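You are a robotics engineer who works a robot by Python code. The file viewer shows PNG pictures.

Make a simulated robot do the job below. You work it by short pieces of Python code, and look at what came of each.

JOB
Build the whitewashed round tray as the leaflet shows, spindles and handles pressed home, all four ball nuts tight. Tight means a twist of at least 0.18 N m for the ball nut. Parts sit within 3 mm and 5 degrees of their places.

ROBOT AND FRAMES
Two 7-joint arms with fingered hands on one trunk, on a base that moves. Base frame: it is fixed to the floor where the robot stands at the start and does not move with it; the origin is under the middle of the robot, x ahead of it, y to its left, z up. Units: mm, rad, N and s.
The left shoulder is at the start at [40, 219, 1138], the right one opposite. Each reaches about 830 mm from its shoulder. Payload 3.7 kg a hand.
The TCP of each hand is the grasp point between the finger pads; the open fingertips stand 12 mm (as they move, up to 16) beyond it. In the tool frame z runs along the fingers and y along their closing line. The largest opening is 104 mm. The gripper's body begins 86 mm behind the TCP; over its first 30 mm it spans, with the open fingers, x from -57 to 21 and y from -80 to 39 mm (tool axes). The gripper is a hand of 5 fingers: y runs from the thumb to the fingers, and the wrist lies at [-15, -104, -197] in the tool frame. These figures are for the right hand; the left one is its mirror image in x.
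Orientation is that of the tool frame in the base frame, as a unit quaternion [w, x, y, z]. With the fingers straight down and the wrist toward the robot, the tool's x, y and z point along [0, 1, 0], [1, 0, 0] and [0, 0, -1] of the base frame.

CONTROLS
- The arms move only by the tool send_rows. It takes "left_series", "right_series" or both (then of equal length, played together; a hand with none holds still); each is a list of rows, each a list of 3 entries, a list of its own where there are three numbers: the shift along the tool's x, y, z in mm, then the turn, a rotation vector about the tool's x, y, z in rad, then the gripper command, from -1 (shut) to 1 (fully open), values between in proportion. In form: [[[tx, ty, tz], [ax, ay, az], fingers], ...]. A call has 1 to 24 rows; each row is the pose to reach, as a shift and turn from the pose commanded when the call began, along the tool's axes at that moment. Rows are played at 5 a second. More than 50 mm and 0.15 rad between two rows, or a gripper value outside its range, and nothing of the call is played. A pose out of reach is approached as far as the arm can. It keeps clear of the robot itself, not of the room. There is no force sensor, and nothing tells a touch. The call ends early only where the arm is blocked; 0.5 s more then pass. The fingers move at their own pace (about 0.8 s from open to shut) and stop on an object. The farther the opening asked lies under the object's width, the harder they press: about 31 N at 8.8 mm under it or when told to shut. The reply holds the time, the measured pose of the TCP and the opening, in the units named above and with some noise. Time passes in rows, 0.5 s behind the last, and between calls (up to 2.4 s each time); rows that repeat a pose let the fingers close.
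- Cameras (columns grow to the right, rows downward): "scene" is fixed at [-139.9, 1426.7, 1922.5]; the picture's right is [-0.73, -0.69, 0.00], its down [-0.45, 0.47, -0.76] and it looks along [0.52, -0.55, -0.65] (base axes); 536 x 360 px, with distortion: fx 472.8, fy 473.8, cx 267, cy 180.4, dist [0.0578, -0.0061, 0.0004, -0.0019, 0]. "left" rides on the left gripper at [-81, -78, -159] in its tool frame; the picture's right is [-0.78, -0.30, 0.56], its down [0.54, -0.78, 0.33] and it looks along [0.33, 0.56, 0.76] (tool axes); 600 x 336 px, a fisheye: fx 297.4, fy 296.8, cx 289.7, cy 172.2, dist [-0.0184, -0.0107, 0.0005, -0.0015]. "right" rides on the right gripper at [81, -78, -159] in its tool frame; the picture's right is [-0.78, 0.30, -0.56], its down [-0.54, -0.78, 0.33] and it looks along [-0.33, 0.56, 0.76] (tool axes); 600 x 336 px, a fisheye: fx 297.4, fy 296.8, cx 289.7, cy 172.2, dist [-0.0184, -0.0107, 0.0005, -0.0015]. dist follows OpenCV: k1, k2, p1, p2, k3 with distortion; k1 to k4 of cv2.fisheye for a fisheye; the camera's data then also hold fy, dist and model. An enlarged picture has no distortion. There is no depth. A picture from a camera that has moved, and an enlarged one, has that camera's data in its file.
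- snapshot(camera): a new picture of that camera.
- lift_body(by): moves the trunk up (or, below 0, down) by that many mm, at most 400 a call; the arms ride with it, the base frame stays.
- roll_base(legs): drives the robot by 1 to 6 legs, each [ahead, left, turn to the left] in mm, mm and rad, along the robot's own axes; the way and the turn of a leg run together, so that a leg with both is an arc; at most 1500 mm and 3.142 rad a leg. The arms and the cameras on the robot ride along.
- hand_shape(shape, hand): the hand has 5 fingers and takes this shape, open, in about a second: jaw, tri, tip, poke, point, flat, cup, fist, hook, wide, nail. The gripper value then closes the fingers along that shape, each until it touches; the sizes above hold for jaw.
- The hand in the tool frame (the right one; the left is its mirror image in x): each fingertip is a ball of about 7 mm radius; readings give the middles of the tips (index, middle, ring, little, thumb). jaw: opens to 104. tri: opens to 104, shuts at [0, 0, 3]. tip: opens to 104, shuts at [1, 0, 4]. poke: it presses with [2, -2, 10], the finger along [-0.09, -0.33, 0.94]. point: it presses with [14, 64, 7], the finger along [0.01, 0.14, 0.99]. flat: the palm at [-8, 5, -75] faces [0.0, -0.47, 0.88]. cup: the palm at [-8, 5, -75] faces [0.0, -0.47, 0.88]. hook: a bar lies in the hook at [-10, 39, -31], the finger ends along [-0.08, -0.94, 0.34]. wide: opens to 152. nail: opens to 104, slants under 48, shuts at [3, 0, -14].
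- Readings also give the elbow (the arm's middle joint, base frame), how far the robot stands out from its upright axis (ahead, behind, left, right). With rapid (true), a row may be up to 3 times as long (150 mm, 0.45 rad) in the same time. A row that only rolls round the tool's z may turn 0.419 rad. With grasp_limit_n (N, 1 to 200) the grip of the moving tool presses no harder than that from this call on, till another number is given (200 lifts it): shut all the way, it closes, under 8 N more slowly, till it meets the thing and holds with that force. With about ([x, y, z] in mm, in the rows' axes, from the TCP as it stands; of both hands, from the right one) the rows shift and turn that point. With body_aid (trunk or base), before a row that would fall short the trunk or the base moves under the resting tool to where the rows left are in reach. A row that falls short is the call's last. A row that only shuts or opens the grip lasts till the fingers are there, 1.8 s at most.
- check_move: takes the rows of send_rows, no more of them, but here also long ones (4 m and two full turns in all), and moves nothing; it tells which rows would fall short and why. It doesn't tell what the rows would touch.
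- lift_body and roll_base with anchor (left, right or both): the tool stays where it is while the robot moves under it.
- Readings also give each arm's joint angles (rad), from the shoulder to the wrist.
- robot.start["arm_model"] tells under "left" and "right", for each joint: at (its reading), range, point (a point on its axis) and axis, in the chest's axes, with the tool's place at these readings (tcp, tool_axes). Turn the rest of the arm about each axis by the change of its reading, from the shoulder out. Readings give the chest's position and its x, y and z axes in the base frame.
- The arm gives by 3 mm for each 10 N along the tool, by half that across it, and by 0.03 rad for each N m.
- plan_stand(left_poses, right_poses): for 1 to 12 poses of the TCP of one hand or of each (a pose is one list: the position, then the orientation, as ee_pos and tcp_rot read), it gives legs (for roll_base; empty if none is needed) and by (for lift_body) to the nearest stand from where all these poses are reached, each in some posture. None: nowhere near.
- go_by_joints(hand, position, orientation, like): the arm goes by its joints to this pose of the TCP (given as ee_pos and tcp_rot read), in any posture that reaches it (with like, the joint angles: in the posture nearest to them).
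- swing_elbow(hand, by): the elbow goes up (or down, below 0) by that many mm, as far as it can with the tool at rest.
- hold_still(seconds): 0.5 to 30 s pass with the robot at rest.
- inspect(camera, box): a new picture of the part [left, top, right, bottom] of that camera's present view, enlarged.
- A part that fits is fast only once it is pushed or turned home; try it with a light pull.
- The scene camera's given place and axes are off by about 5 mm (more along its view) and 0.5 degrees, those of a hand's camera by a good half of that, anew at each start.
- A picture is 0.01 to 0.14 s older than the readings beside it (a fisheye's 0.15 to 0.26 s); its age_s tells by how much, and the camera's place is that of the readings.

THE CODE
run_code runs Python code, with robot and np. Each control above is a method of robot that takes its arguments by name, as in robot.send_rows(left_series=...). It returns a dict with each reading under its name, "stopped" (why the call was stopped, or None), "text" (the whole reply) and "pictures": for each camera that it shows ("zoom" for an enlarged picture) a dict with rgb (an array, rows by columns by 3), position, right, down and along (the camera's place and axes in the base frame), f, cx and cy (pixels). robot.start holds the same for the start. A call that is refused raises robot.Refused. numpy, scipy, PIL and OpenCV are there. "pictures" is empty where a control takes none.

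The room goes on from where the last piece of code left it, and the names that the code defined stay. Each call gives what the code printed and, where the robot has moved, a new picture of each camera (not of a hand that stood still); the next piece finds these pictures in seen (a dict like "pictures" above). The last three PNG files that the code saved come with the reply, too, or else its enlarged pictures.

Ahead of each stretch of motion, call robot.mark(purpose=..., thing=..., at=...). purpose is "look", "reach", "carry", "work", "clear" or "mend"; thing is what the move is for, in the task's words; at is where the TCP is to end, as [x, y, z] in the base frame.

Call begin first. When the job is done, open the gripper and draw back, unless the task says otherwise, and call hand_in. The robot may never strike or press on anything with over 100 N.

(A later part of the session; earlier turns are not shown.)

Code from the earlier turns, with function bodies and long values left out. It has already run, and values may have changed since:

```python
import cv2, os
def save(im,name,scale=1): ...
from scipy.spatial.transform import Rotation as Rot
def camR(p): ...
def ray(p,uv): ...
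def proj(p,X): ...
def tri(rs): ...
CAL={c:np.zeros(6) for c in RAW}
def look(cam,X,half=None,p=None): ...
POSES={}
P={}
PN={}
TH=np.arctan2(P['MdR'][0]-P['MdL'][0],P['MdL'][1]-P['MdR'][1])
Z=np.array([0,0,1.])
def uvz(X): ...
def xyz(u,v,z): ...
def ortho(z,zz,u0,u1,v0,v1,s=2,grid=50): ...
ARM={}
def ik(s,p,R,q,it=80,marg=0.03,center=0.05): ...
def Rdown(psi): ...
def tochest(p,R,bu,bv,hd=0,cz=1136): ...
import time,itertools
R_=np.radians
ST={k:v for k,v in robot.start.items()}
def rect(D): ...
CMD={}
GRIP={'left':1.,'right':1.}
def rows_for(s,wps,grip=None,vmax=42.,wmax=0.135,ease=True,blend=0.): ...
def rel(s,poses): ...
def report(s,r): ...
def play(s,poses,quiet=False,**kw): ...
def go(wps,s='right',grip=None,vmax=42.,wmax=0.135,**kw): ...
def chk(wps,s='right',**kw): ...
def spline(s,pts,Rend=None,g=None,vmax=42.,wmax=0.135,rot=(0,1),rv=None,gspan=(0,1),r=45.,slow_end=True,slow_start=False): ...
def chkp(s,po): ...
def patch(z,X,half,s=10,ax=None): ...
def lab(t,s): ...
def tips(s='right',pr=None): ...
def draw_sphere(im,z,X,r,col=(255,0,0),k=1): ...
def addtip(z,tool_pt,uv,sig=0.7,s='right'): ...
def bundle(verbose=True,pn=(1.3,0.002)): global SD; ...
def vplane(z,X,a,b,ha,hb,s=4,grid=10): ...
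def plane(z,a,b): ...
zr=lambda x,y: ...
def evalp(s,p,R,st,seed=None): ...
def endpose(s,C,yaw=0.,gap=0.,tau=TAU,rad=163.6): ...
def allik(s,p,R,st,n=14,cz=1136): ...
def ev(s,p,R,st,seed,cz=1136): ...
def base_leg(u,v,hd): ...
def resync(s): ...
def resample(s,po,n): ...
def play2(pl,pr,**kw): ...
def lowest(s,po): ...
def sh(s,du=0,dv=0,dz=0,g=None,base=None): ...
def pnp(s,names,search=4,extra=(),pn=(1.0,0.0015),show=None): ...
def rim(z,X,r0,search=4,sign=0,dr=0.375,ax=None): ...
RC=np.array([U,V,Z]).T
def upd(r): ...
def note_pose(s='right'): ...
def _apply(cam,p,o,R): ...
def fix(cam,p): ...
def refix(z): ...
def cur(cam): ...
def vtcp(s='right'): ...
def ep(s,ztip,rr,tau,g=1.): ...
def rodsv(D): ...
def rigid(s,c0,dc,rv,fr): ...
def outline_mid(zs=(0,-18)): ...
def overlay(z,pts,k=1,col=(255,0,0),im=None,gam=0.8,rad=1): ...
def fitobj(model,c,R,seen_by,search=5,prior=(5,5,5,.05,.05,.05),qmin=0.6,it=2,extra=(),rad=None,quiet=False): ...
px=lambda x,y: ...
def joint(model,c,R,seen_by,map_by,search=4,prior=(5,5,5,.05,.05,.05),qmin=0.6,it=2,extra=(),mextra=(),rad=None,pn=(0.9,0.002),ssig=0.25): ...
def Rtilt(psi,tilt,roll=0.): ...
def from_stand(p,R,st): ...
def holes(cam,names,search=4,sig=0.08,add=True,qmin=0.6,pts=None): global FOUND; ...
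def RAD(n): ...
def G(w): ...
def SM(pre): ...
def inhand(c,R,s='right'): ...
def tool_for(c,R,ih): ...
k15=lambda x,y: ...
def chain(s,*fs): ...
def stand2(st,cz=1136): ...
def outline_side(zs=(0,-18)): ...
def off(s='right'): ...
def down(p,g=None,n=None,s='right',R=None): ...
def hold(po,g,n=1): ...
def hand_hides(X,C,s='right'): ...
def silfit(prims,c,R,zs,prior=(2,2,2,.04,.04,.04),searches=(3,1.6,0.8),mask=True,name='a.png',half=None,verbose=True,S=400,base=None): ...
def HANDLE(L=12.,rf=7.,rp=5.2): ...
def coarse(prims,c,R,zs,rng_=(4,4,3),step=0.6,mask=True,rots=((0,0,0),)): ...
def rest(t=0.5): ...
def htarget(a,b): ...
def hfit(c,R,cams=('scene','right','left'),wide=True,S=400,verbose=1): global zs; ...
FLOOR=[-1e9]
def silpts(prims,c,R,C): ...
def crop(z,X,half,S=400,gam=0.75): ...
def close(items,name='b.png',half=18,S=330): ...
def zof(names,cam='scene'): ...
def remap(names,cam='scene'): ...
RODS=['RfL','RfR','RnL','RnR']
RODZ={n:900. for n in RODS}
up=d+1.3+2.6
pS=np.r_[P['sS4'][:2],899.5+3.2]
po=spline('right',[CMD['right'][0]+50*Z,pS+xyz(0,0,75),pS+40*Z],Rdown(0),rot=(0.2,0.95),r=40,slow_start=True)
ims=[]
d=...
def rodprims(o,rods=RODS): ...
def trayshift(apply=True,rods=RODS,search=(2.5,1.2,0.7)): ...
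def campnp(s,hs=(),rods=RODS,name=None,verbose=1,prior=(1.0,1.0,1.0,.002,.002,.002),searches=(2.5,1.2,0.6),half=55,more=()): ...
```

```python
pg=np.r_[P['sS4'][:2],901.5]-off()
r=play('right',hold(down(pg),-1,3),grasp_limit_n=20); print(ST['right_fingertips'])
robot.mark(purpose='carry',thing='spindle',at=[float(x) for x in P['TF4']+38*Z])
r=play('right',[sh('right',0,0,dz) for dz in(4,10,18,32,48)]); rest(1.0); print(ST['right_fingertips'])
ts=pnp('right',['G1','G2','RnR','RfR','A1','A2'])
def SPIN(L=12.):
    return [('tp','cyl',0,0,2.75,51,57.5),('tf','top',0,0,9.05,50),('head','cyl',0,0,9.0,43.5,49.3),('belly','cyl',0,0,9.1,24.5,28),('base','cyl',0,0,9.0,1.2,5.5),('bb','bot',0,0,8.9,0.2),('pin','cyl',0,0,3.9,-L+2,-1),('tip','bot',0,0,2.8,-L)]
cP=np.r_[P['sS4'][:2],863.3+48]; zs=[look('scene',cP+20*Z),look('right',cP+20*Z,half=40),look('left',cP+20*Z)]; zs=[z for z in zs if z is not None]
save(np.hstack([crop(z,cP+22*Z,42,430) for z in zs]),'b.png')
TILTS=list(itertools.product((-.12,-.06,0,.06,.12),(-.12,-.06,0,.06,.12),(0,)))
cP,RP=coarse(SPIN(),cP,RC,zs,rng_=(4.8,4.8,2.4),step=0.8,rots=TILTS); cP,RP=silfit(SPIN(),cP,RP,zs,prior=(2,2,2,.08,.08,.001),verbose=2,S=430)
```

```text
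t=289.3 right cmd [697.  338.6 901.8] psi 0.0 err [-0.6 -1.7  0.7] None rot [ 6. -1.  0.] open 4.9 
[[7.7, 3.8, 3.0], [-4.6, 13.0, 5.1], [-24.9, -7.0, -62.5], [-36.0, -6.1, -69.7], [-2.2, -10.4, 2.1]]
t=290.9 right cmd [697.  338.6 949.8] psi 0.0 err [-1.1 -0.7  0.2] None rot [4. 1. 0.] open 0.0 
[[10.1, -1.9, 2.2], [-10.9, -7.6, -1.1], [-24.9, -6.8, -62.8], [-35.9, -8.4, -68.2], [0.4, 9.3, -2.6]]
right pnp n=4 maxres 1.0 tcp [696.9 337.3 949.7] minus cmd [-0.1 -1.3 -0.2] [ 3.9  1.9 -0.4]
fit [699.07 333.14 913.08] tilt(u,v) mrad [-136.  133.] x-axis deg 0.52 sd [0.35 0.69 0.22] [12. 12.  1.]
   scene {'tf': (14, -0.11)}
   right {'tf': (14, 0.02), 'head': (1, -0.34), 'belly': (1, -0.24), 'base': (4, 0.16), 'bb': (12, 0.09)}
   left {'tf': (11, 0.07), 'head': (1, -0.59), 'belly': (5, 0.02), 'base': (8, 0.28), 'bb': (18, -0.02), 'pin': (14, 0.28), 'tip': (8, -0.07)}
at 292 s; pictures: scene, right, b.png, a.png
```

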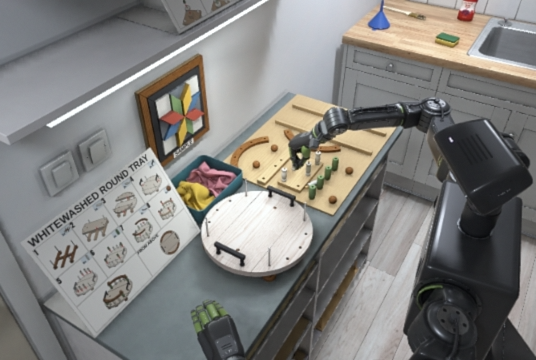

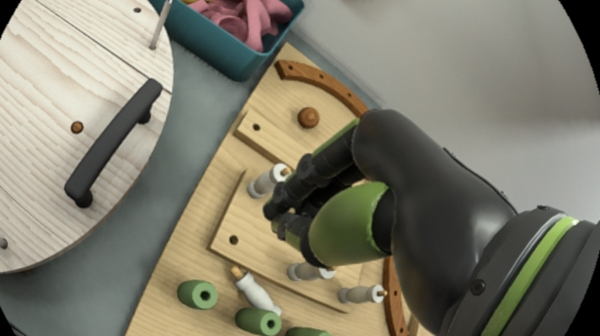

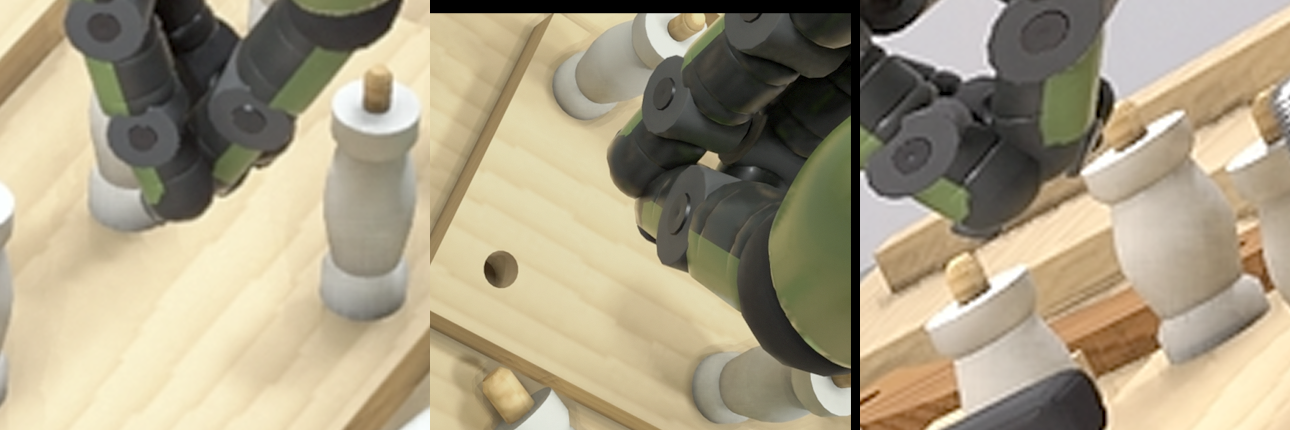

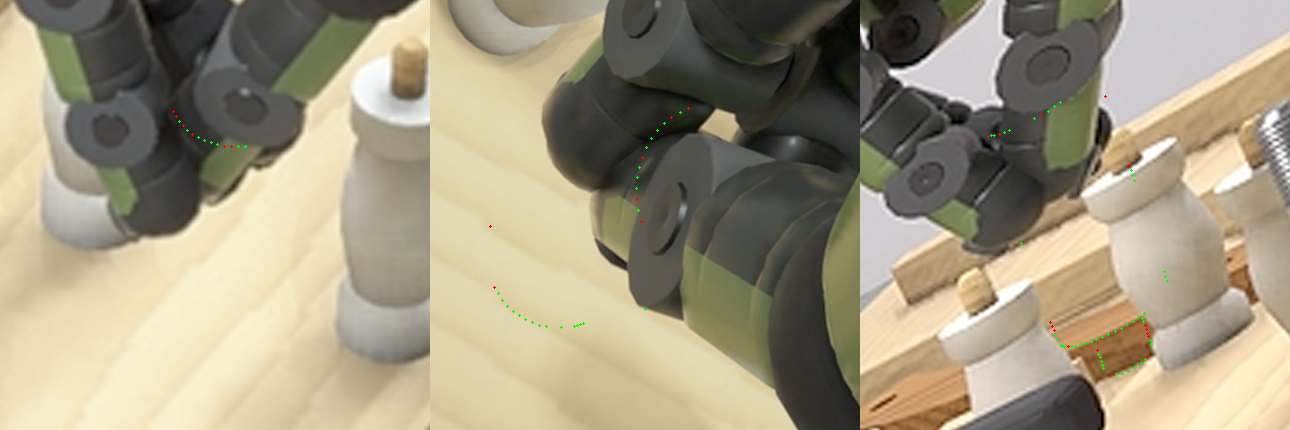

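```python
z=look('right',xyz(660,320,858),half=75); save(ortho(z,858.4,600,730,250,400,s=6,grid=10),'a.png')
z2=look('scene',xyz(660,320,868)); save(z2['rgb'],'b.png',2)
ts=holes('right',['G1','G2','G3'],add=False); print({n:uvz(f[2]-P[n]).round(1) for n,f in FOUND.items()})
```

```text
{'G1': array([ 0.1, -0. ,  0. ]), 'G2': array([-0.1,  0. ,  0. ])}
at 292 s; pictures: a.png, b.png
```

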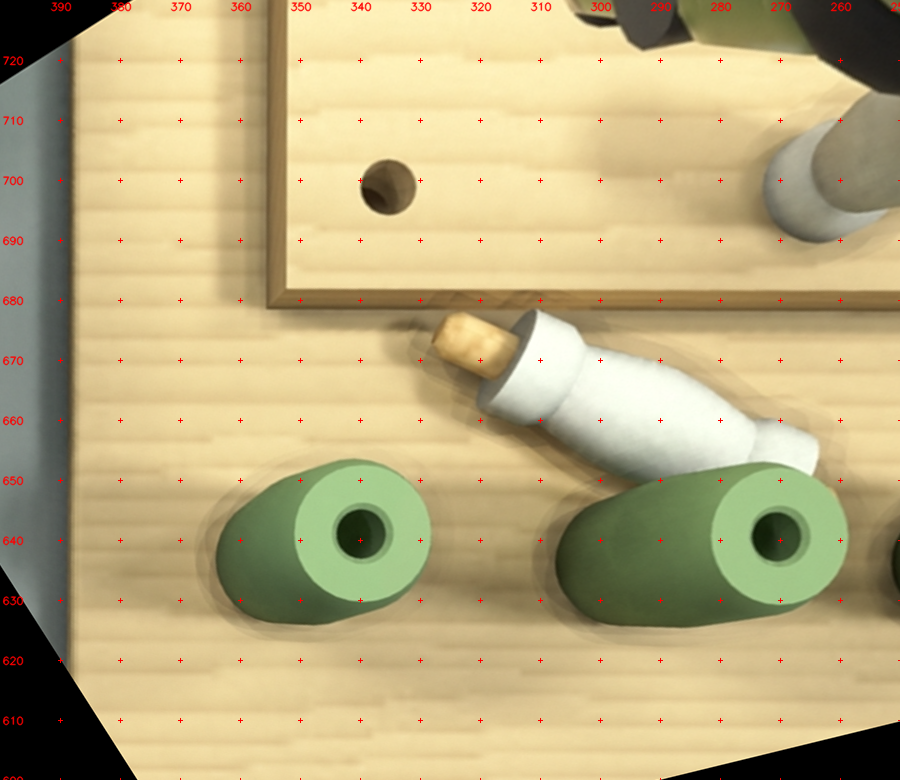

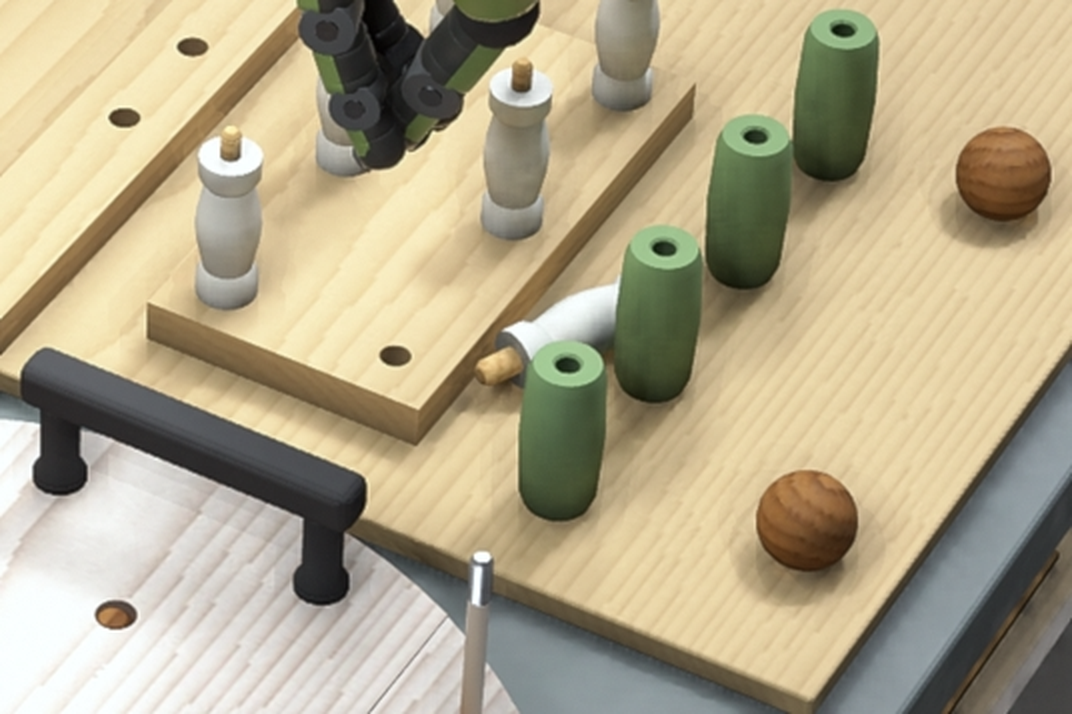

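```python
pS=np.r_[P['sS1'][:2],899.5]
robot.mark(purpose='reach',thing='spindle',at=[float(x) for x in pS])
r=upd(robot.hand_shape(shape='tip',hand='right')); GRIP['right']=1.; print(ST['right_fingertips'],ST['right_opening'])
r=play('right',spline('right',[pS+xyz(0,1,42)],Rdown(0),g=G(36),vmax=20)); rest(); print(ST['right_fingertips'],ST['right_opening'])
ts=pnp('right',['G1','RnR','RfR','A1','A2','sS1']); print([uvz(t-P['sS1']).round(1) for t in tips()])
X=P['sS1']+20*Z; save(np.hstack([crop(look('right',X,half=50),X,50,450),crop(look('scene',X),X+15*Z,65,450),crop(look('left',X,half=70),X+15*Z,70,450)]),'a.png')
```

```text
[[0.7, 56.6, 2.6], [-8.4, -5.4, -44.0], [-25.3, -6.9, -57.8], [-36.2, -8.5, -62.9], [0.0, -55.5, 3.2]] 97.2
t=294.2 right cmd [751.9 337.9 941.5] psi -0.0 err [ 0.  -1.  -0.1] None rot [5. 4. 0.] open 44.9 
[[-0.8, 22.6, 4.2], [-8.7, -3.5, -48.2], [-24.8, -7.3, -55.0], [-35.8, -8.2, -62.7], [0.0, -23.8, 3.0]] 35.5
right pnp n=4 maxres 0.8 tcp [751.6 337.3 941.8] minus cmd [-0.3 -0.5  0.3] [ 3.2  3.6 -0.7]
[array([22.3, -0.3, 24.2]), array([-3.7, -8.4, 76.7]), array([ -7.4, -24.5,  83.5]), array([ -8.3, -35.5,  91.1]), array([-24.1,   0.5,  25.6])]
at 295 s; pictures: scene, right, a.png
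```

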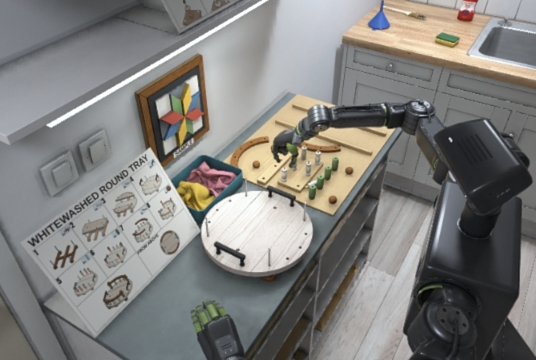

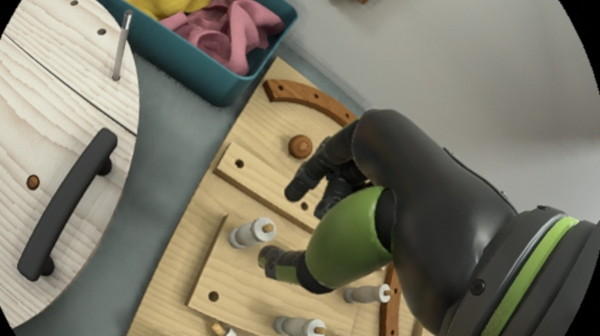

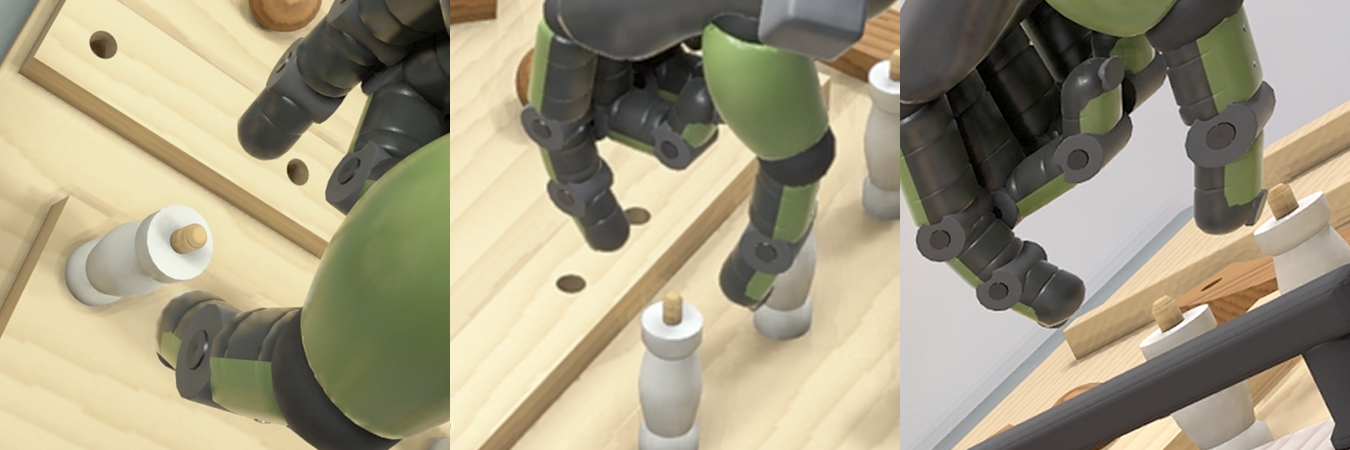

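```python
import inspect as _i
src=_i.getsource(silfit); print(src[:2500])
z1=look('scene',P['sS1'],half=130); z2=cur('right')
r=robot.snapshot(camera='right')['pictures']['right']
save(z1['rgb'],'a.png'); save(r['rgb'],'b.png',1.6)
print(ST['right_fingertips'],ST['right_opening'])
```

```text
            allp=proj(z,silpts(prims,c,R,z['position'])[0]@R.T+c); lo,hi=allp.min(0
[[-0.8, 22.6, 4.2], [-8.7, -3.5, -48.2], [-24.8, -7.3, -55.0], [-35.8, -8.2, -62.7], [0.0, -23.8, 3.0]] 35.5
at 295 s; pictures: a.png, b.png
```

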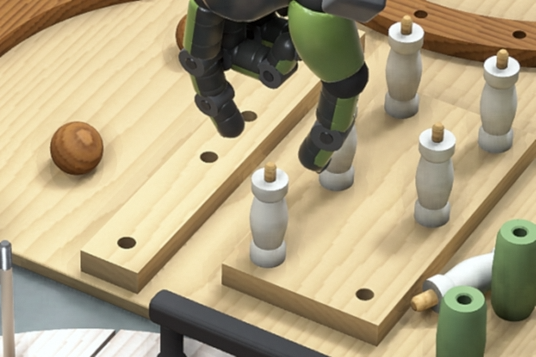

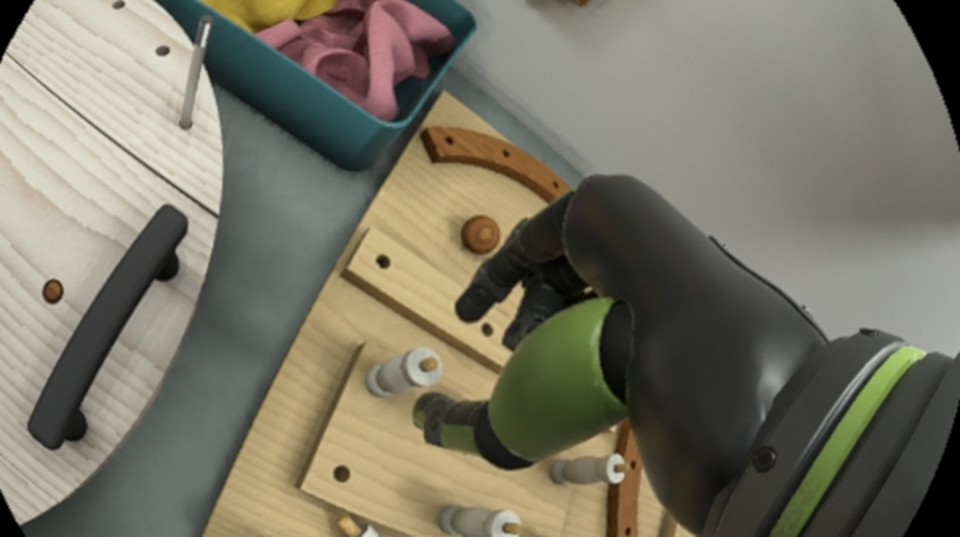

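```python
print(uvz(P['sS1']).round(2))
robot.mark(purpose='reach',thing='spindle',at=[float(x) for x in xyz(752.2,337.9,901.5)])
play('right',down(xyz(752.3,337.9,901.3)))
print(ST['right_fingertips']); print([uvz(t).round(1) for t in tips()[[0,4]]])
X=P['sS1']-15*Z
close([('scene',X),('right',X),('left',X)],half=35,S=400)
```

```text
[751.91 336.86 913.32]
t=295.8 right cmd [752.3 337.9 901.3] psi -0.0 err [ 0.5 -1.6  0.4] None rot [4. 1. 0.] open 37.2 
[[-0.5, 24.5, 3.9], [-9.3, -4.1, -46.7], [-24.8, -7.3, -55.0], [-35.8, -8.2, -62.7], [0.0, -26.0, 3.5]]
[array([777. , 337.2, 897.3]), array([726.5, 337.7, 897.8])]
at 296 s; pictures: scene, right, b.png
```

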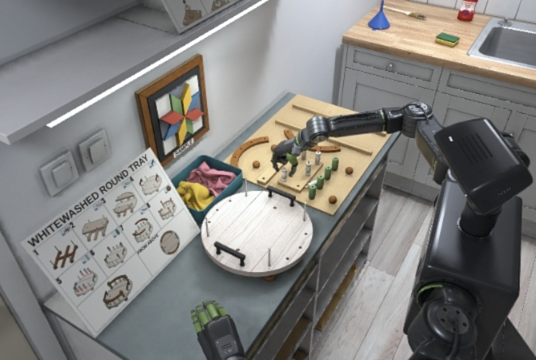

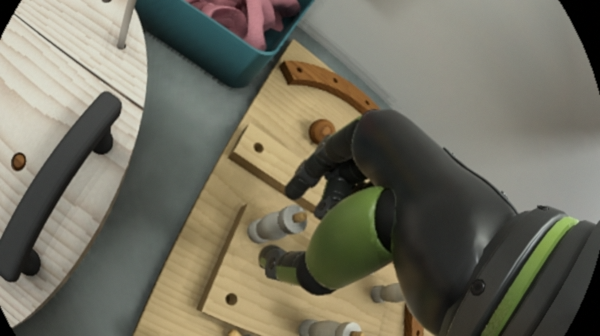

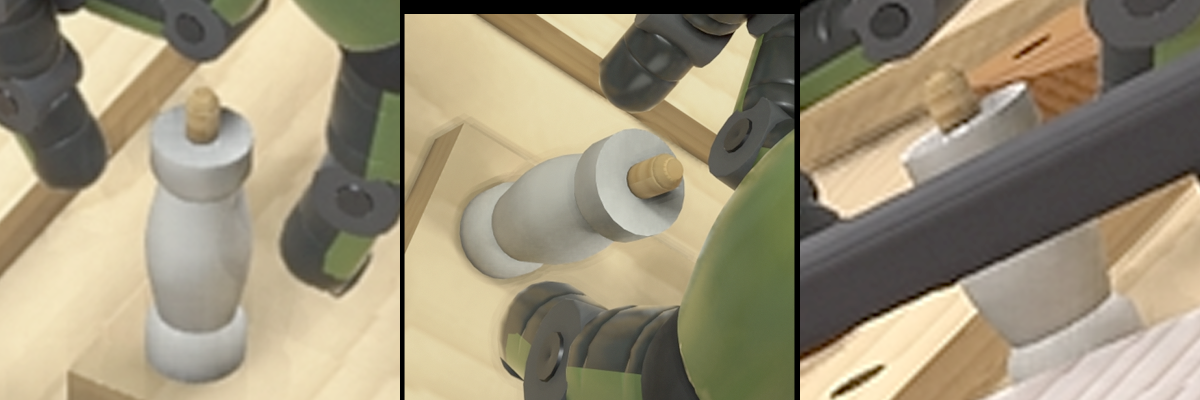

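```python
rest()
pnp('right',['A1','A2','RfR','TF4'] )
c0=P['sS1']-49.8*Z
zs=[look('right',c0+28*Z,half=55)]
FLOOR[0]=863.6
c,R=silfit(SPIN(),c0,RC,zs,prior=(2,2,0.3,.005,.005,.001),mask=False)
print('in hand',inhand(c+35*Z,R)[0].round(2)); print(ST['right_fingertips'],ST['right_opening'])
```

```text
right pnp n=2 maxres 0.2 tcp [752.4 336.8 901. ] minus cmd [ 0.1 -1.1 -0.3] [ 4.7  2.2 -0.7]
fit [751.75 336.94 863.43] tilt(u,v) mrad [-1.  2.] x-axis deg 0.00 sd [0.25 0.27 0.49] [5. 4. 1.]
in hand [ 0.17 -0.6   2.54]
[[-0.5, 24.5, 3.9], [-9.3, -4.1, -46.7], [-24.8, -7.3, -55.0], [-35.8, -8.2, -62.7], [0.0, -26.0, 3.5]] 37.2
at 296 s; pictures: scene, a.png
```

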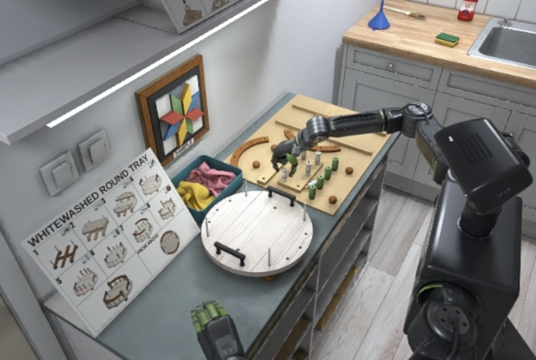

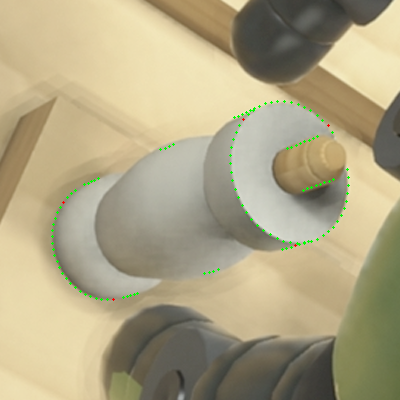

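```python
play('right',[sh('right',g=G(9))]*2,grasp_limit_n=8)
print(ST['right_fingertips'],ST['right_opening'])
rest()
print(ST['right_fingertips'],ST['right_opening'])
X=P['sS1']-20*Z
close([('scene',X),('right',X)],half=35,S=500)
```

```text
t=297.6 right cmd [752.3 337.9 901.3] psi -0.0 err [ 0.6 -1.7  0.2] None rot [4. 1. 0.] open 16.9 
[[1.2, 13.6, 2.8], [-9.3, -3.5, -54.4], [-24.9, -7.9, -62.3], [-36.0, -7.6, -67.9], [-0.5, -13.3, 2.4]] 16.9
[[1.2, 13.6, 2.8], [-8.8, -3.2, -58.2], [-25.0, -6.0, -63.3], [-35.3, -7.1, -69.6], [-0.5, -13.3, 2.4]] 16.9
at 298 s; pictures: scene, right, b.png
```

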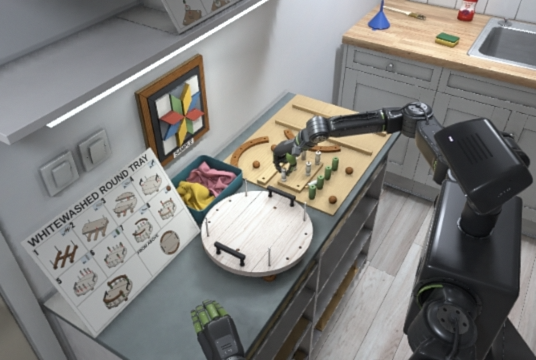

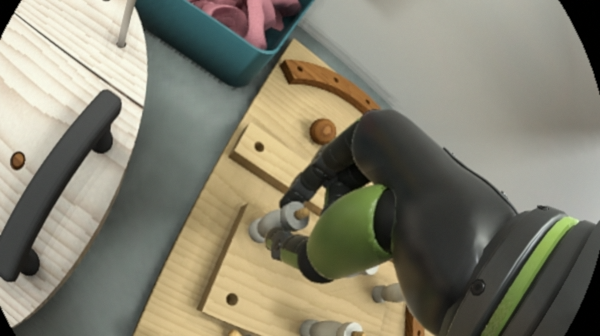

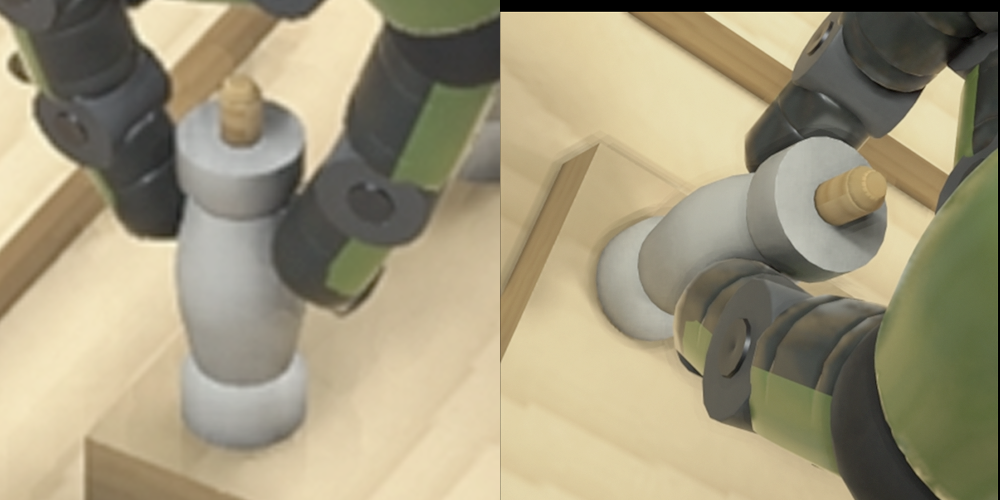

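```python
remap(['TF4','TF3','TF2','TN2','TN3','TN4'])
robot.mark(purpose='carry',thing='spindle',at=[float(x) for x in P['TF4']+38*Z])
po=[sh('right',dz=d) for d in(4,11,22,40,62,80)]
play('right',po)
rest()
FLOOR[0]=-1e9
p,Rt=vtcp(); c0=p-37.6*Z
zs=[look('right',c0+22*Z,half=55),look('scene',c0+22*Z),look('left',c0+22*Z)]
c,R=coarse(SPIN(),c0,RC,zs,rots=TILTS)
c,R=silfit(SPIN(),c,R,zs,prior=(2,2,2,.06,.06,.001),verbose=2)
print('in hand',inhand(c+35*R[:,2],R)[0].round(2),inhand(c-12*R[:,2],R)[0].round(2)); print(ST['right_fingertips'],ST['right_opening'])
```

```text
TF4 [0.02 0.  ]; TF3 [-0. -0.]; TF2 [0. 0.]; TN2 [-0.01 -0.01]; TN3 [-0.01  0.02]; TN4 [-0. -0.]; 
t=299.8 right cmd [752.3 337.9 981.3] psi -0.0 err [-0.2 -1.  -0.1] None rot [4. 1. 0.] open 17.1 
fit [751.64 337.97 944.26] tilt(u,v) mrad [38. 13.] x-axis deg -0.04 sd [0.15 0.2  0.15] [5. 4. 1.]
   right {'tp': (16, -0.06), 'tf': (50, -0.11), 'head': (14, -0.07), 'belly': (4, 0.13), 'base': (5, -0.1), 'bb': (26, -0.02)}
   scene {'tp': (16, 0.05), 'tf': (49, 0.08), 'head': (14, 0.03), 'belly': (4, 0.28), 'base': (10, 0.07), 'bb': (26, 0.04), 'pin': (10, -0.0), 'tip': (6, -0.17)}
   left {'tp': (16, 0.0), 'tf': (31, 0.07), 'head': (11, 0.3), 'belly': (4, 0.38), 'base': (8, -0.11), 'bb': (26, -0.11), 'pin': (22, -0.11), 'tip': (8, -0.36)}
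in hand [0.64 0.65 1.66] [-0.18 -1.05 48.62]
[[1.2, 13.6, 2.8], [-9.7, -1.8, -59.5], [-24.9, -3.9, -64.6], [-37.4, -4.7, -70.6], [-0.5, -13.3, 2.4]] 17.1
at 300 s; pictures: scene, right, a.png
```

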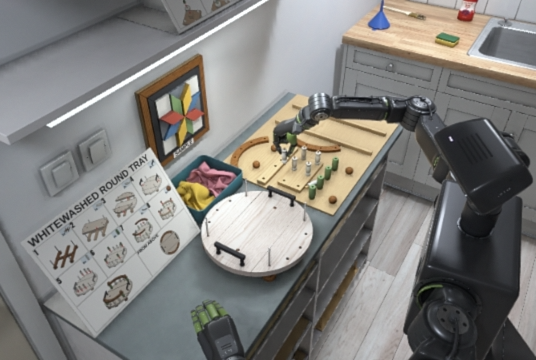

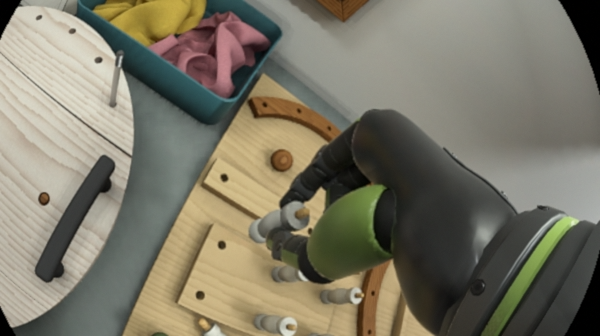

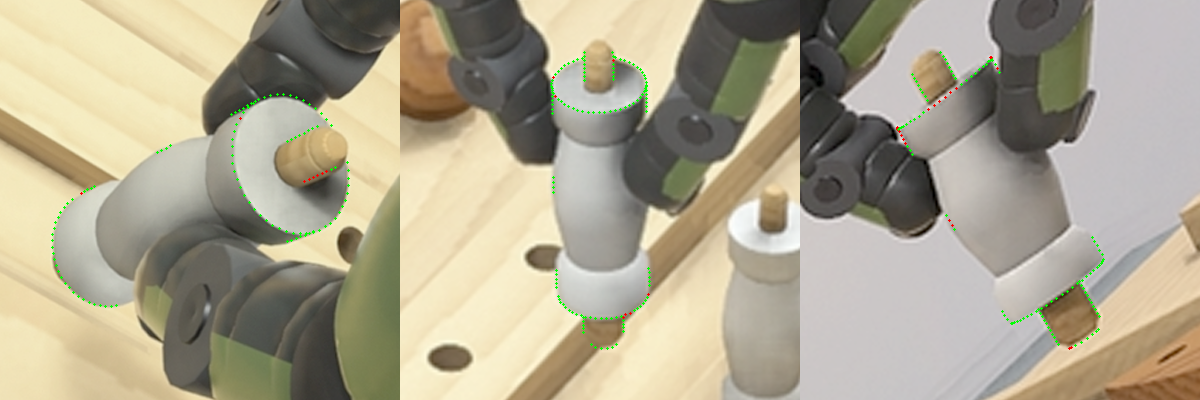

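```python
def upright(R):
    """the same frame turned so that its z stands vertical"""
    a=np.cross(R[:,2],Z); return Rot.from_rotvec(a/max(np.linalg.norm(a),1e-9)*np.arcsin(min(1,np.linalg.norm(a)))).as_matrix()@R
def aim(c,R,ct,dpsi=0.,gain=1.):
    """command that brings the held thing (c,R) to ct, upright, turned by dpsi"""
    p,Rc=CMD['right']; Q=Rot.from_rotvec([0,0,dpsi]).as_matrix()@Rot.from_rotvec(gain*Rot.from_matrix(upright(R)@R.T).as_rotvec()).as_matrix()
    return ct+Q@(p-c),Q@Rc
print([ (n,uvz(P[n]).round(2)) for n in ['TF4','TF3','TF2','TN2','TN3','TN4']])
IHs=inhand(c,R)
pt,Rt=aim(c,R,P['TF4']+17*Z)
po=spline('right',[xyz(765,375,1038),np.r_[pt[:2],1042],pt],Rend=Rt,r=40,rot=(0,0.7))
print(np.array([uvz(p) for p,_,_ in po]).round(0)); chkp('right',po)
```

```text
[('TF4', array([829.47, 543.86, 895.55])), ('TF3', array([840.  , 598.1 , 895.55])), ('TF2', array([829.64, 652.35, 895.53])), ('TN2', array([559.93, 544.73, 895.6 ])), ('TN3', array([549.66, 599.  , 895.53])), ('TN4', array([560.48, 653.18, 895.55]))]
[[ 760.  360. 1014.]
 [ 771.  392. 1035.]
 [ 785.  429. 1039.]
 [ 800.  467. 1040.]
 [ 814.  504. 1041.]
 [ 827.  538. 1027.]
 [ 829.  543.  990.]
 [ 829.  543.  963.]
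 [ 829.  543.  950.]]
9 rows: every row is in reach
at 300 s; pictures: scene
```

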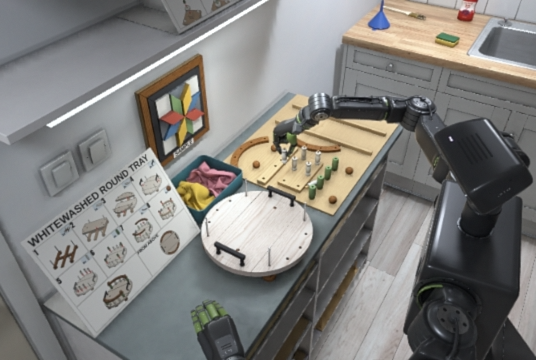

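```python
play('right',po)
def meas_spin(hole=None,verbose=1,cams=('right','scene','left'),rng=(3,3,2),rots=TILTS,hs=None):
    global IHs
    if hs is not None: campnp('right',hs,verbose=1)
    p,Rt=vtcp(); c0=p+Rt@IHs[0]; R0=Rt@IHs[1]; X=c0+22*R0[:,2]
    zs=[z for z in (look(k,X,half=55 if k=='right' else None) for k in cams) if z is not None]
    c,R=coarse(SPIN(),c0,R0,zs,rng_=rng,rots=rots)
    c,R=silfit(SPIN(),c,R,zs,prior=(2,2,2,.06,.06,.001),verbose=verbose)
    IHs=inhand(c,R); print('in hand: grip',inhand(c+35*R[:,2],R)[0].round(2),'tip',inhand(c-12*R[:,2],R)[0].round(2),'open',ST['right_opening'])
    if hole: print('pin tip - hole',uvz(c-12*R[:,2]-P[hole]).round(2),'base - hole',uvz(c-P[hole]).round(2))
    return c,R
rest()
c,R=meas_spin('TF4',verbose=2,hs=['TF3','TF2'])
```

```text
t=302.6 right cmd [828.7 543.3 949.6] psi -0.0 err [-0.8 -0.5  0.3] None rot [ 3. -1.  0.] open 17.1 
right views 3 tcp [827.84 542.79 950.03] minus cmd [-0.9  -0.54  0.44] [ 1.8  0.1 -0.5]
fit [829.45 542.17 911.16] tilt(u,v) mrad [ 8. -3.] x-axis deg -0.06 sd [0.19 0.19 0.15] [4. 4. 1.]
   right {'tp': (16, 0.21), 'tf': (49, 0.05), 'head': (14, 0.15), 'belly': (4, 0.54), 'base': (5, 0.07), 'bb': (26, 0.08)}
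   scene {'tp': (16, 0.15), 'tf': (49, 0.04), 'head': (14, 0.15), 'belly': (4, 0.4), 'base': (9, 0.2), 'bb': (26, -0.11), 'pin': (8, -0.05), 'tip': (4, -0.33)}
   left {'tp': (16, 0.03), 'tf': (23, 0.08), 'head': (7, -0.04), 'belly': (4, 0.23), 'base': (10, 0.1), 'bb': (26, 0.04), 'pin': (20, 0.15), 'tip': (8, -0.28)}
in hand: grip [-0.78  1.75  3.92] tip [-1.31 -0.41 50.87] open 17.1
pin tip - hole [-0.13 -1.65  3.61] base - hole [-0.03 -1.69 15.61]
at 303 s; pictures: scene, right, a.png
```

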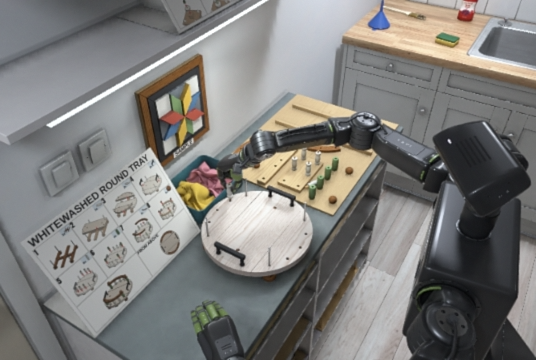

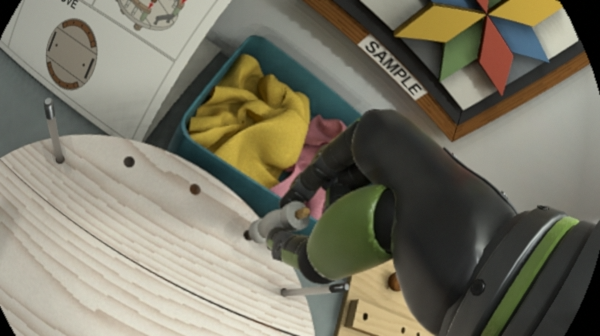

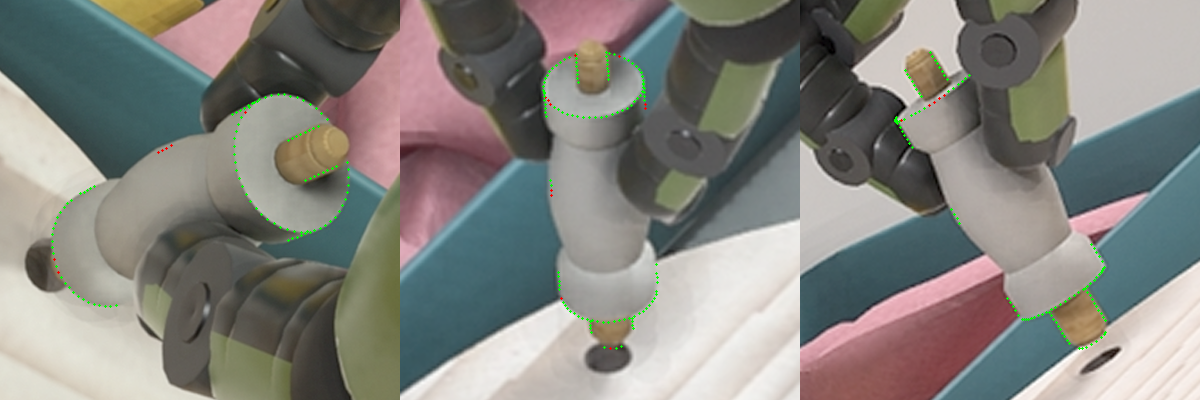

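```python
pt,Rt=aim(c,R,P['TF4']+7*Z,gain=0.5)
p0=CMD['right'][0]
po=[(np.r_[pt[:2],p0[2]-1.0],Rt,GRIP['right']),(np.r_[pt[:2],p0[2]-4.5],Rt,GRIP['right']),(pt,Rt,GRIP['right'])]
play('right',po)
rest()
FLOOR[0]=895.7
c,R=meas_spin('TF4',verbose=1)
```

```text
t=304.1 right cmd [828.6 545.1 941. ] psi -0.0 err [-1.3 -1.4  0.4] None rot [4. 5. 0.] open 17.1 
fit [829.61 543.2  902.35] tilt(u,v) mrad [-1.  2.] x-axis deg -0.01 sd [0.17 0.18 0.15] [4. 4. 1.]
in hand: grip [-0.71  1.78  3.86] tip [-1.54  0.08 50.82] open 17.1
pin tip - hole [ 0.14 -0.7  -5.2 ] base - hole [ 0.13 -0.67  6.8 ]
at 305 s; pictures: scene, right, a.png
```

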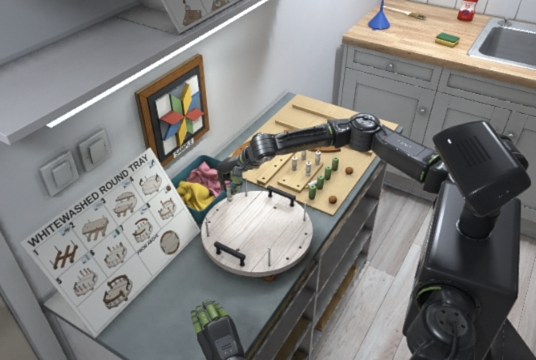

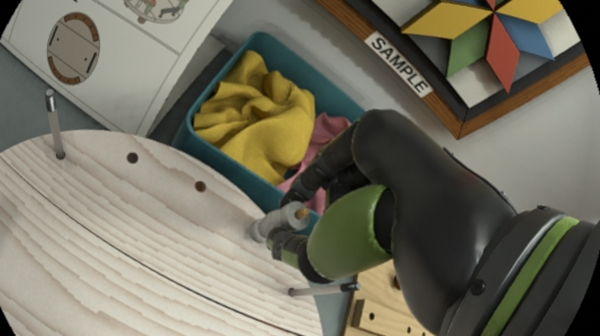

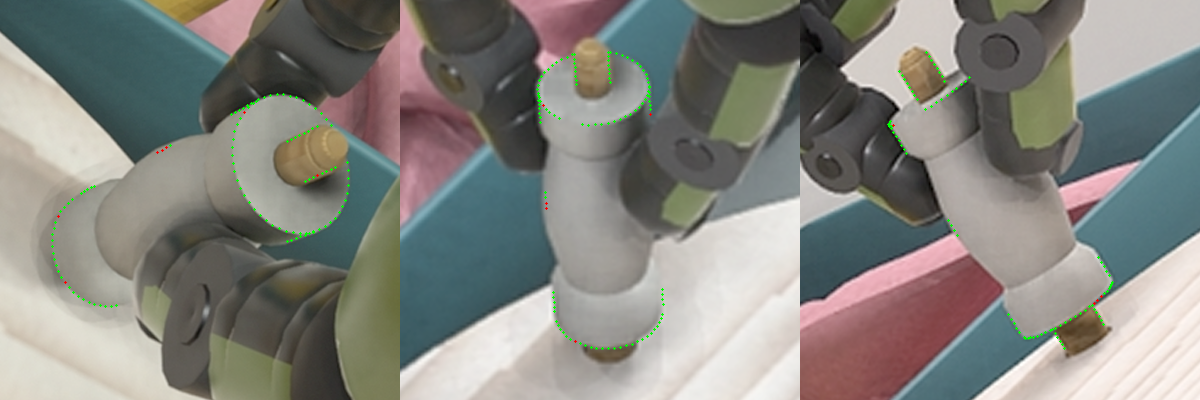

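```python
robot.mark(purpose='work',thing='spindle',at=[float(x) for x in CMD['right'][0]-10*Z])
pB=CMD['right']
po=[sh('right',dv=0.5,dz=-d) for d in(4,7.5,10.3)]
play('right',po)
rest()
print(ST['right_fingertips'])
c,R=meas_spin('TF4',verbose=1,rng=(2,2,4))
```

```text
t=305.6 right cmd [828.6 545.6 930.7] psi -0.0 err [ 0.2 -0.8  1.3] None rot [ 3.  2. -1.] open 15.9 
[[1.2, 13.6, 2.8], [-9.7, -1.8, -59.5], [-24.9, -3.9, -64.6], [-37.4, -4.7, -70.6], [-1.6, -12.9, 1.7]]
fit [829.14 544.25 895.86] tilt(u,v) mrad [-7.  9.] x-axis deg -0.13 sd [0.22 0.24 0.3 ] [5. 5. 1.]
in hand: grip [-0.3   0.53  1.61] tip [-1.38 -0.88 48.58] open 16.4
pin tip - hole [ -0.24   0.28 -11.69] base - hole [-0.33  0.39  0.31]
at 306 s; pictures: scene, right, a.png
```

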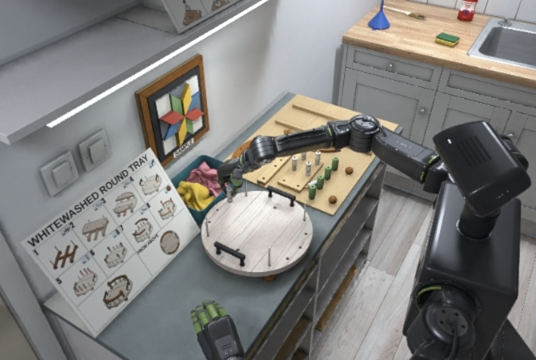

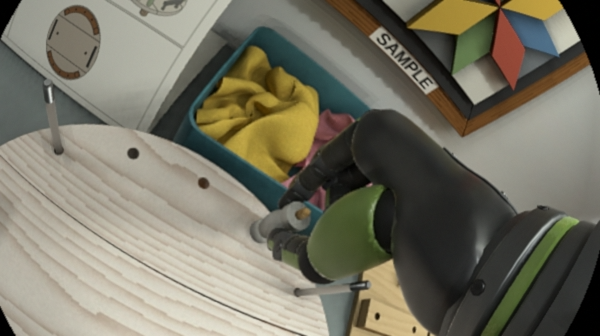

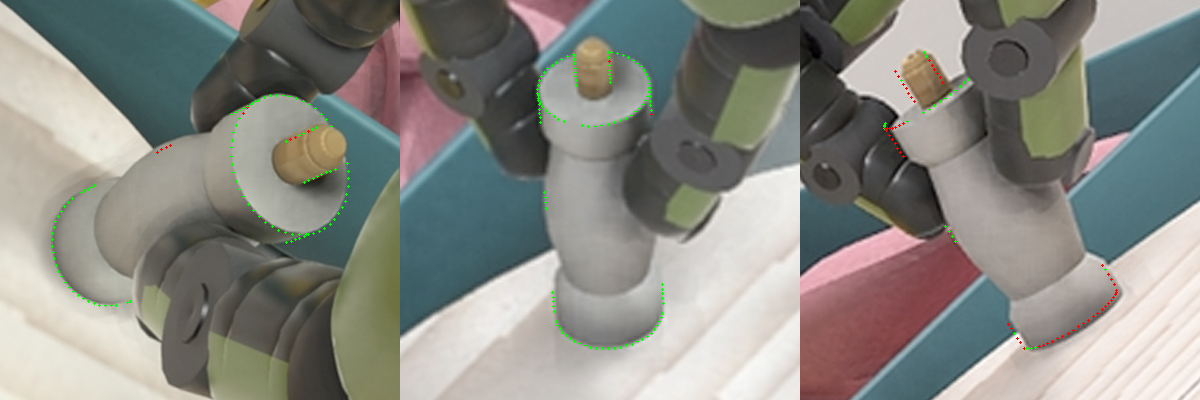

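```python
Xs=P['TF4']+12*Z
zA=[look('scene',Xs),look('left',Xs)]
play('right',[sh('right',dz=3),sh('right',dz=6)])
rest()
print(ST['right_fingertips'])
zB=[look('scene',Xs),look('left',Xs)]
c,R=meas_spin('TF4',verbose=1,rng=(2,2,4))
save(np.vstack([np.hstack([crop(z,Xs,22,330) for z in zz]) for zz in(zA,zB)]),'b.png')
```

```text
t=307.5 right cmd [828.6 545.6 936.7] psi -0.0 err [-0.1 -1.6  1. ] None rot [4. 5. 0.] open 14.6 
[[1.4, 13.4, 3.1], [-9.5, -3.1, -54.8], [-24.8, -4.7, -62.0], [-36.1, -6.2, -67.7], [0.7, -15.2, 2.9]]
fit [829.73 543.39 896.1 ] tilt(u,v) mrad [-11.  11.] x-axis deg -0.05 sd [0.25 0.31 0.19] [6. 5. 1.]
in hand: grip [-1.28  0.1   5.87] tip [-2.53 -1.07 52.84] open 15.8
pin tip - hole [  0.39  -0.6  -11.45] base - hole [ 0.26 -0.47  0.55]
at 308 s; pictures: scene, right, a.png, b.png
```

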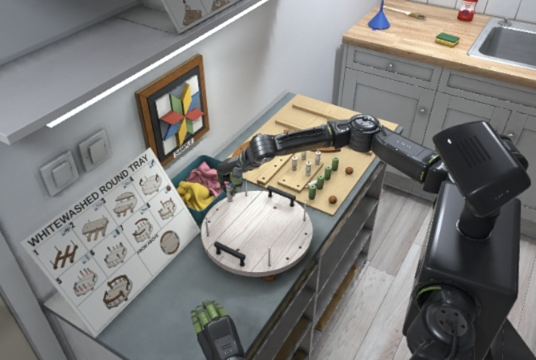

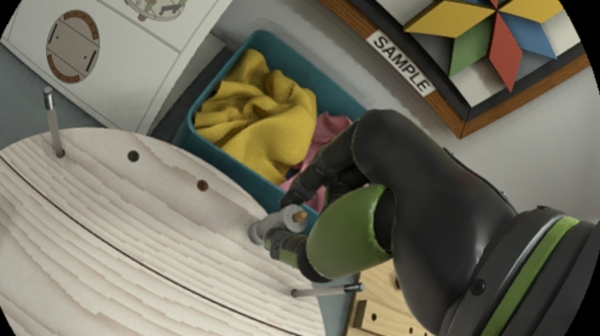

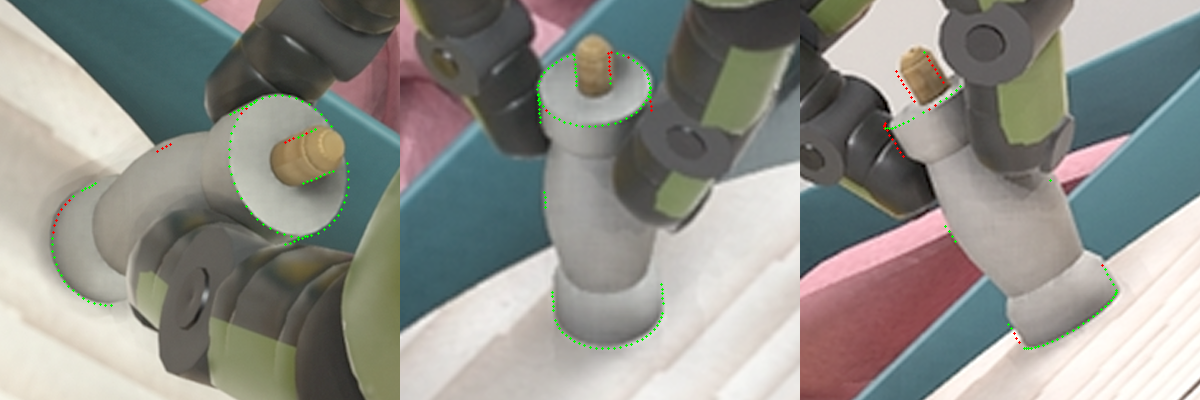

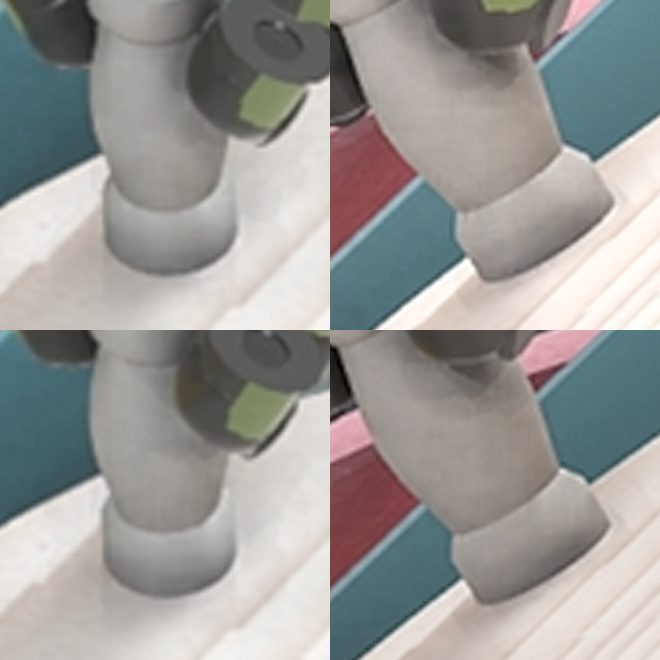

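```python
def Rlean(psi,beta): return Rdown(R_(psi))@Rot.from_rotvec([0,-R_(beta),0]).as_matrix()
x,y,th=ST['robot x, y, heading']; st=(*uvz(np.array([x,y,0]))[:2],np.degrees(th-TH)); print(st)
q0=np.array(ST['right_joint angles'])
def track(path,st,q,s='right',cz=1130):
    worst=(9,0); emax=0
    for p,R in path:
        q,e,pts=ik(s,*tochest(p,R,st[0],st[1],R_(st[2]),cz),q,it=40); a=ARM[s]; m=np.minimum(q-a['lo'],a['hi']-q); emax=max(emax,e)
    return round(emax),round(float(m.min()),2),int(m.argmin()),q
for h in ['TN2','TN3','TN4','TF3','TF2']:
    for beta in (60,75):
        row=[]
        for psi in range(-60,181,30):
            p=P[h]+38*Z; path=[(p,Rlean(psi*f,beta*f)) for f in np.linspace(0,1,7)]
            row.append((psi,)+track(path,st,q0)[:3])
        print(h,beta,row)
```

```text
(np.float64(136.05491971657864), np.float64(615.7761190732516), np.float64(8.302209386079111))
TN2 60 [(-60, 51, 0.03, 2), (-30, 0, 0.03, 5), (0, 0, 0.16, 5), (30, 0, 0.21, 5), (60, 20, 0.03, 3), (90, 58, 0.03, 3), (120, 7, 0.19, 3), (150, 0, 0.56, 3), (180, 0, 0.21, 5)]
TN2 75 [(-60, 179, 0.03, 2), (-30, 32, 0.03, 2), (0, 0, 0.03, 5), (30, 0, 0.08, 5), (60, 0, 0.05, 3), (90, 64, 0.03, 3), (120, 48, 0.19, 3), (150, 3, 0.54, 5), (180, 0, 0.14, 5)]
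TN3 60 [(-60, 92, 0.03, 2), (-30, 3, 0.03, 5), (0, 0, 0.11, 5), (30, 0, 0.21, 5), (60, 0, 0.1, 3), (90, 37, 0.03, 3), (120, 0, 0.15, 3), (150, 0, 0.51, 3), (180, 0, 0.3, 5)]
TN3 75 [(-60, 245, 0.03, 1), (-30, 79, 0.03, 2), (0, 22, 0.03, 1), (30, 0, 0.06, 5), (60, 22, 0.03, 5), (90, 27, 0.03, 3), (120, 24, 0.15, 3), (150, 0, 0.52, 3), (180, 0, 0.23, 5)]
TN4 60 [(-60, 228, 0.03, 1), (-30, 78, 0.03, 1), (0, 0, 0.03, 1), (30, 0, 0.16, 1), (60, 0, 0.22, 5), (90, 0, 0.1, 3), (120, 0, 0.22, 3), (150, 0, 0.57, 3), (180, 0, 0.35, 5)]
TN4 75 [(-60, 240, 0.03, 5), (-30, 164, 0.03, 1), (0, 78, 0.03, 1), (30, 2, 0.03, 1), (60, 8, 0.03, 5), (90, 0, 0.11, 3), (120, 0, 0.21, 3), (150, 0, 0.57, 3), (180, 0, 0.29, 5)]
TF3 60 [(-60, 215, 0.03, 3), (-30, 143, 0.03, 5), (0, 52, 0.2, 1), (30, 0, 0.49, 1), (60, 0, 0.8, 1), (90, 0, 0.99, 1), (120, 0, 0.78, 6), (150, 38, 0.03, 3), (180, 158, 0.03, 6)]
TF3 75 [(-60, 253, 0.03, 3), (-30, 162, 0.03, 1), (0, 82, 0.2, 1), (30, 0, 0.4, 1), (60, 0, 0.77, 1), (90, 0, 1.02, 3), (120, 0, 0.49, 6), (150, 68, 0.16, 6), (180, 180, 0.06, 5)]
TF2 60 [(-60, 238, 0.03, 1), (-30, 177, 0.03, 5), (0, 115, 0.19, 1), (30, 0, 0.31, 1), (60, 0, 0.66, 1), (90, 0, 0.87, 1), (120, 0, 0.74, 1), (150, 38, 0.27, 6), (180, 151, 0.03, 6)]
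TF2 75 [(-60, 288, 0.03, 5), (-30, 200, 0.03, 1), (0, 149, 0.19, 1), (30, 0, 0.22, 1), (60, 0, 0.63, 1), (90, 0, 0.9, 1), (120, 0, 0.57, 6), (150, 51, 0.14, 6), (180, 176, 0.07, 5)]
at 308 s; pictures: none, as the robot has not moved
```

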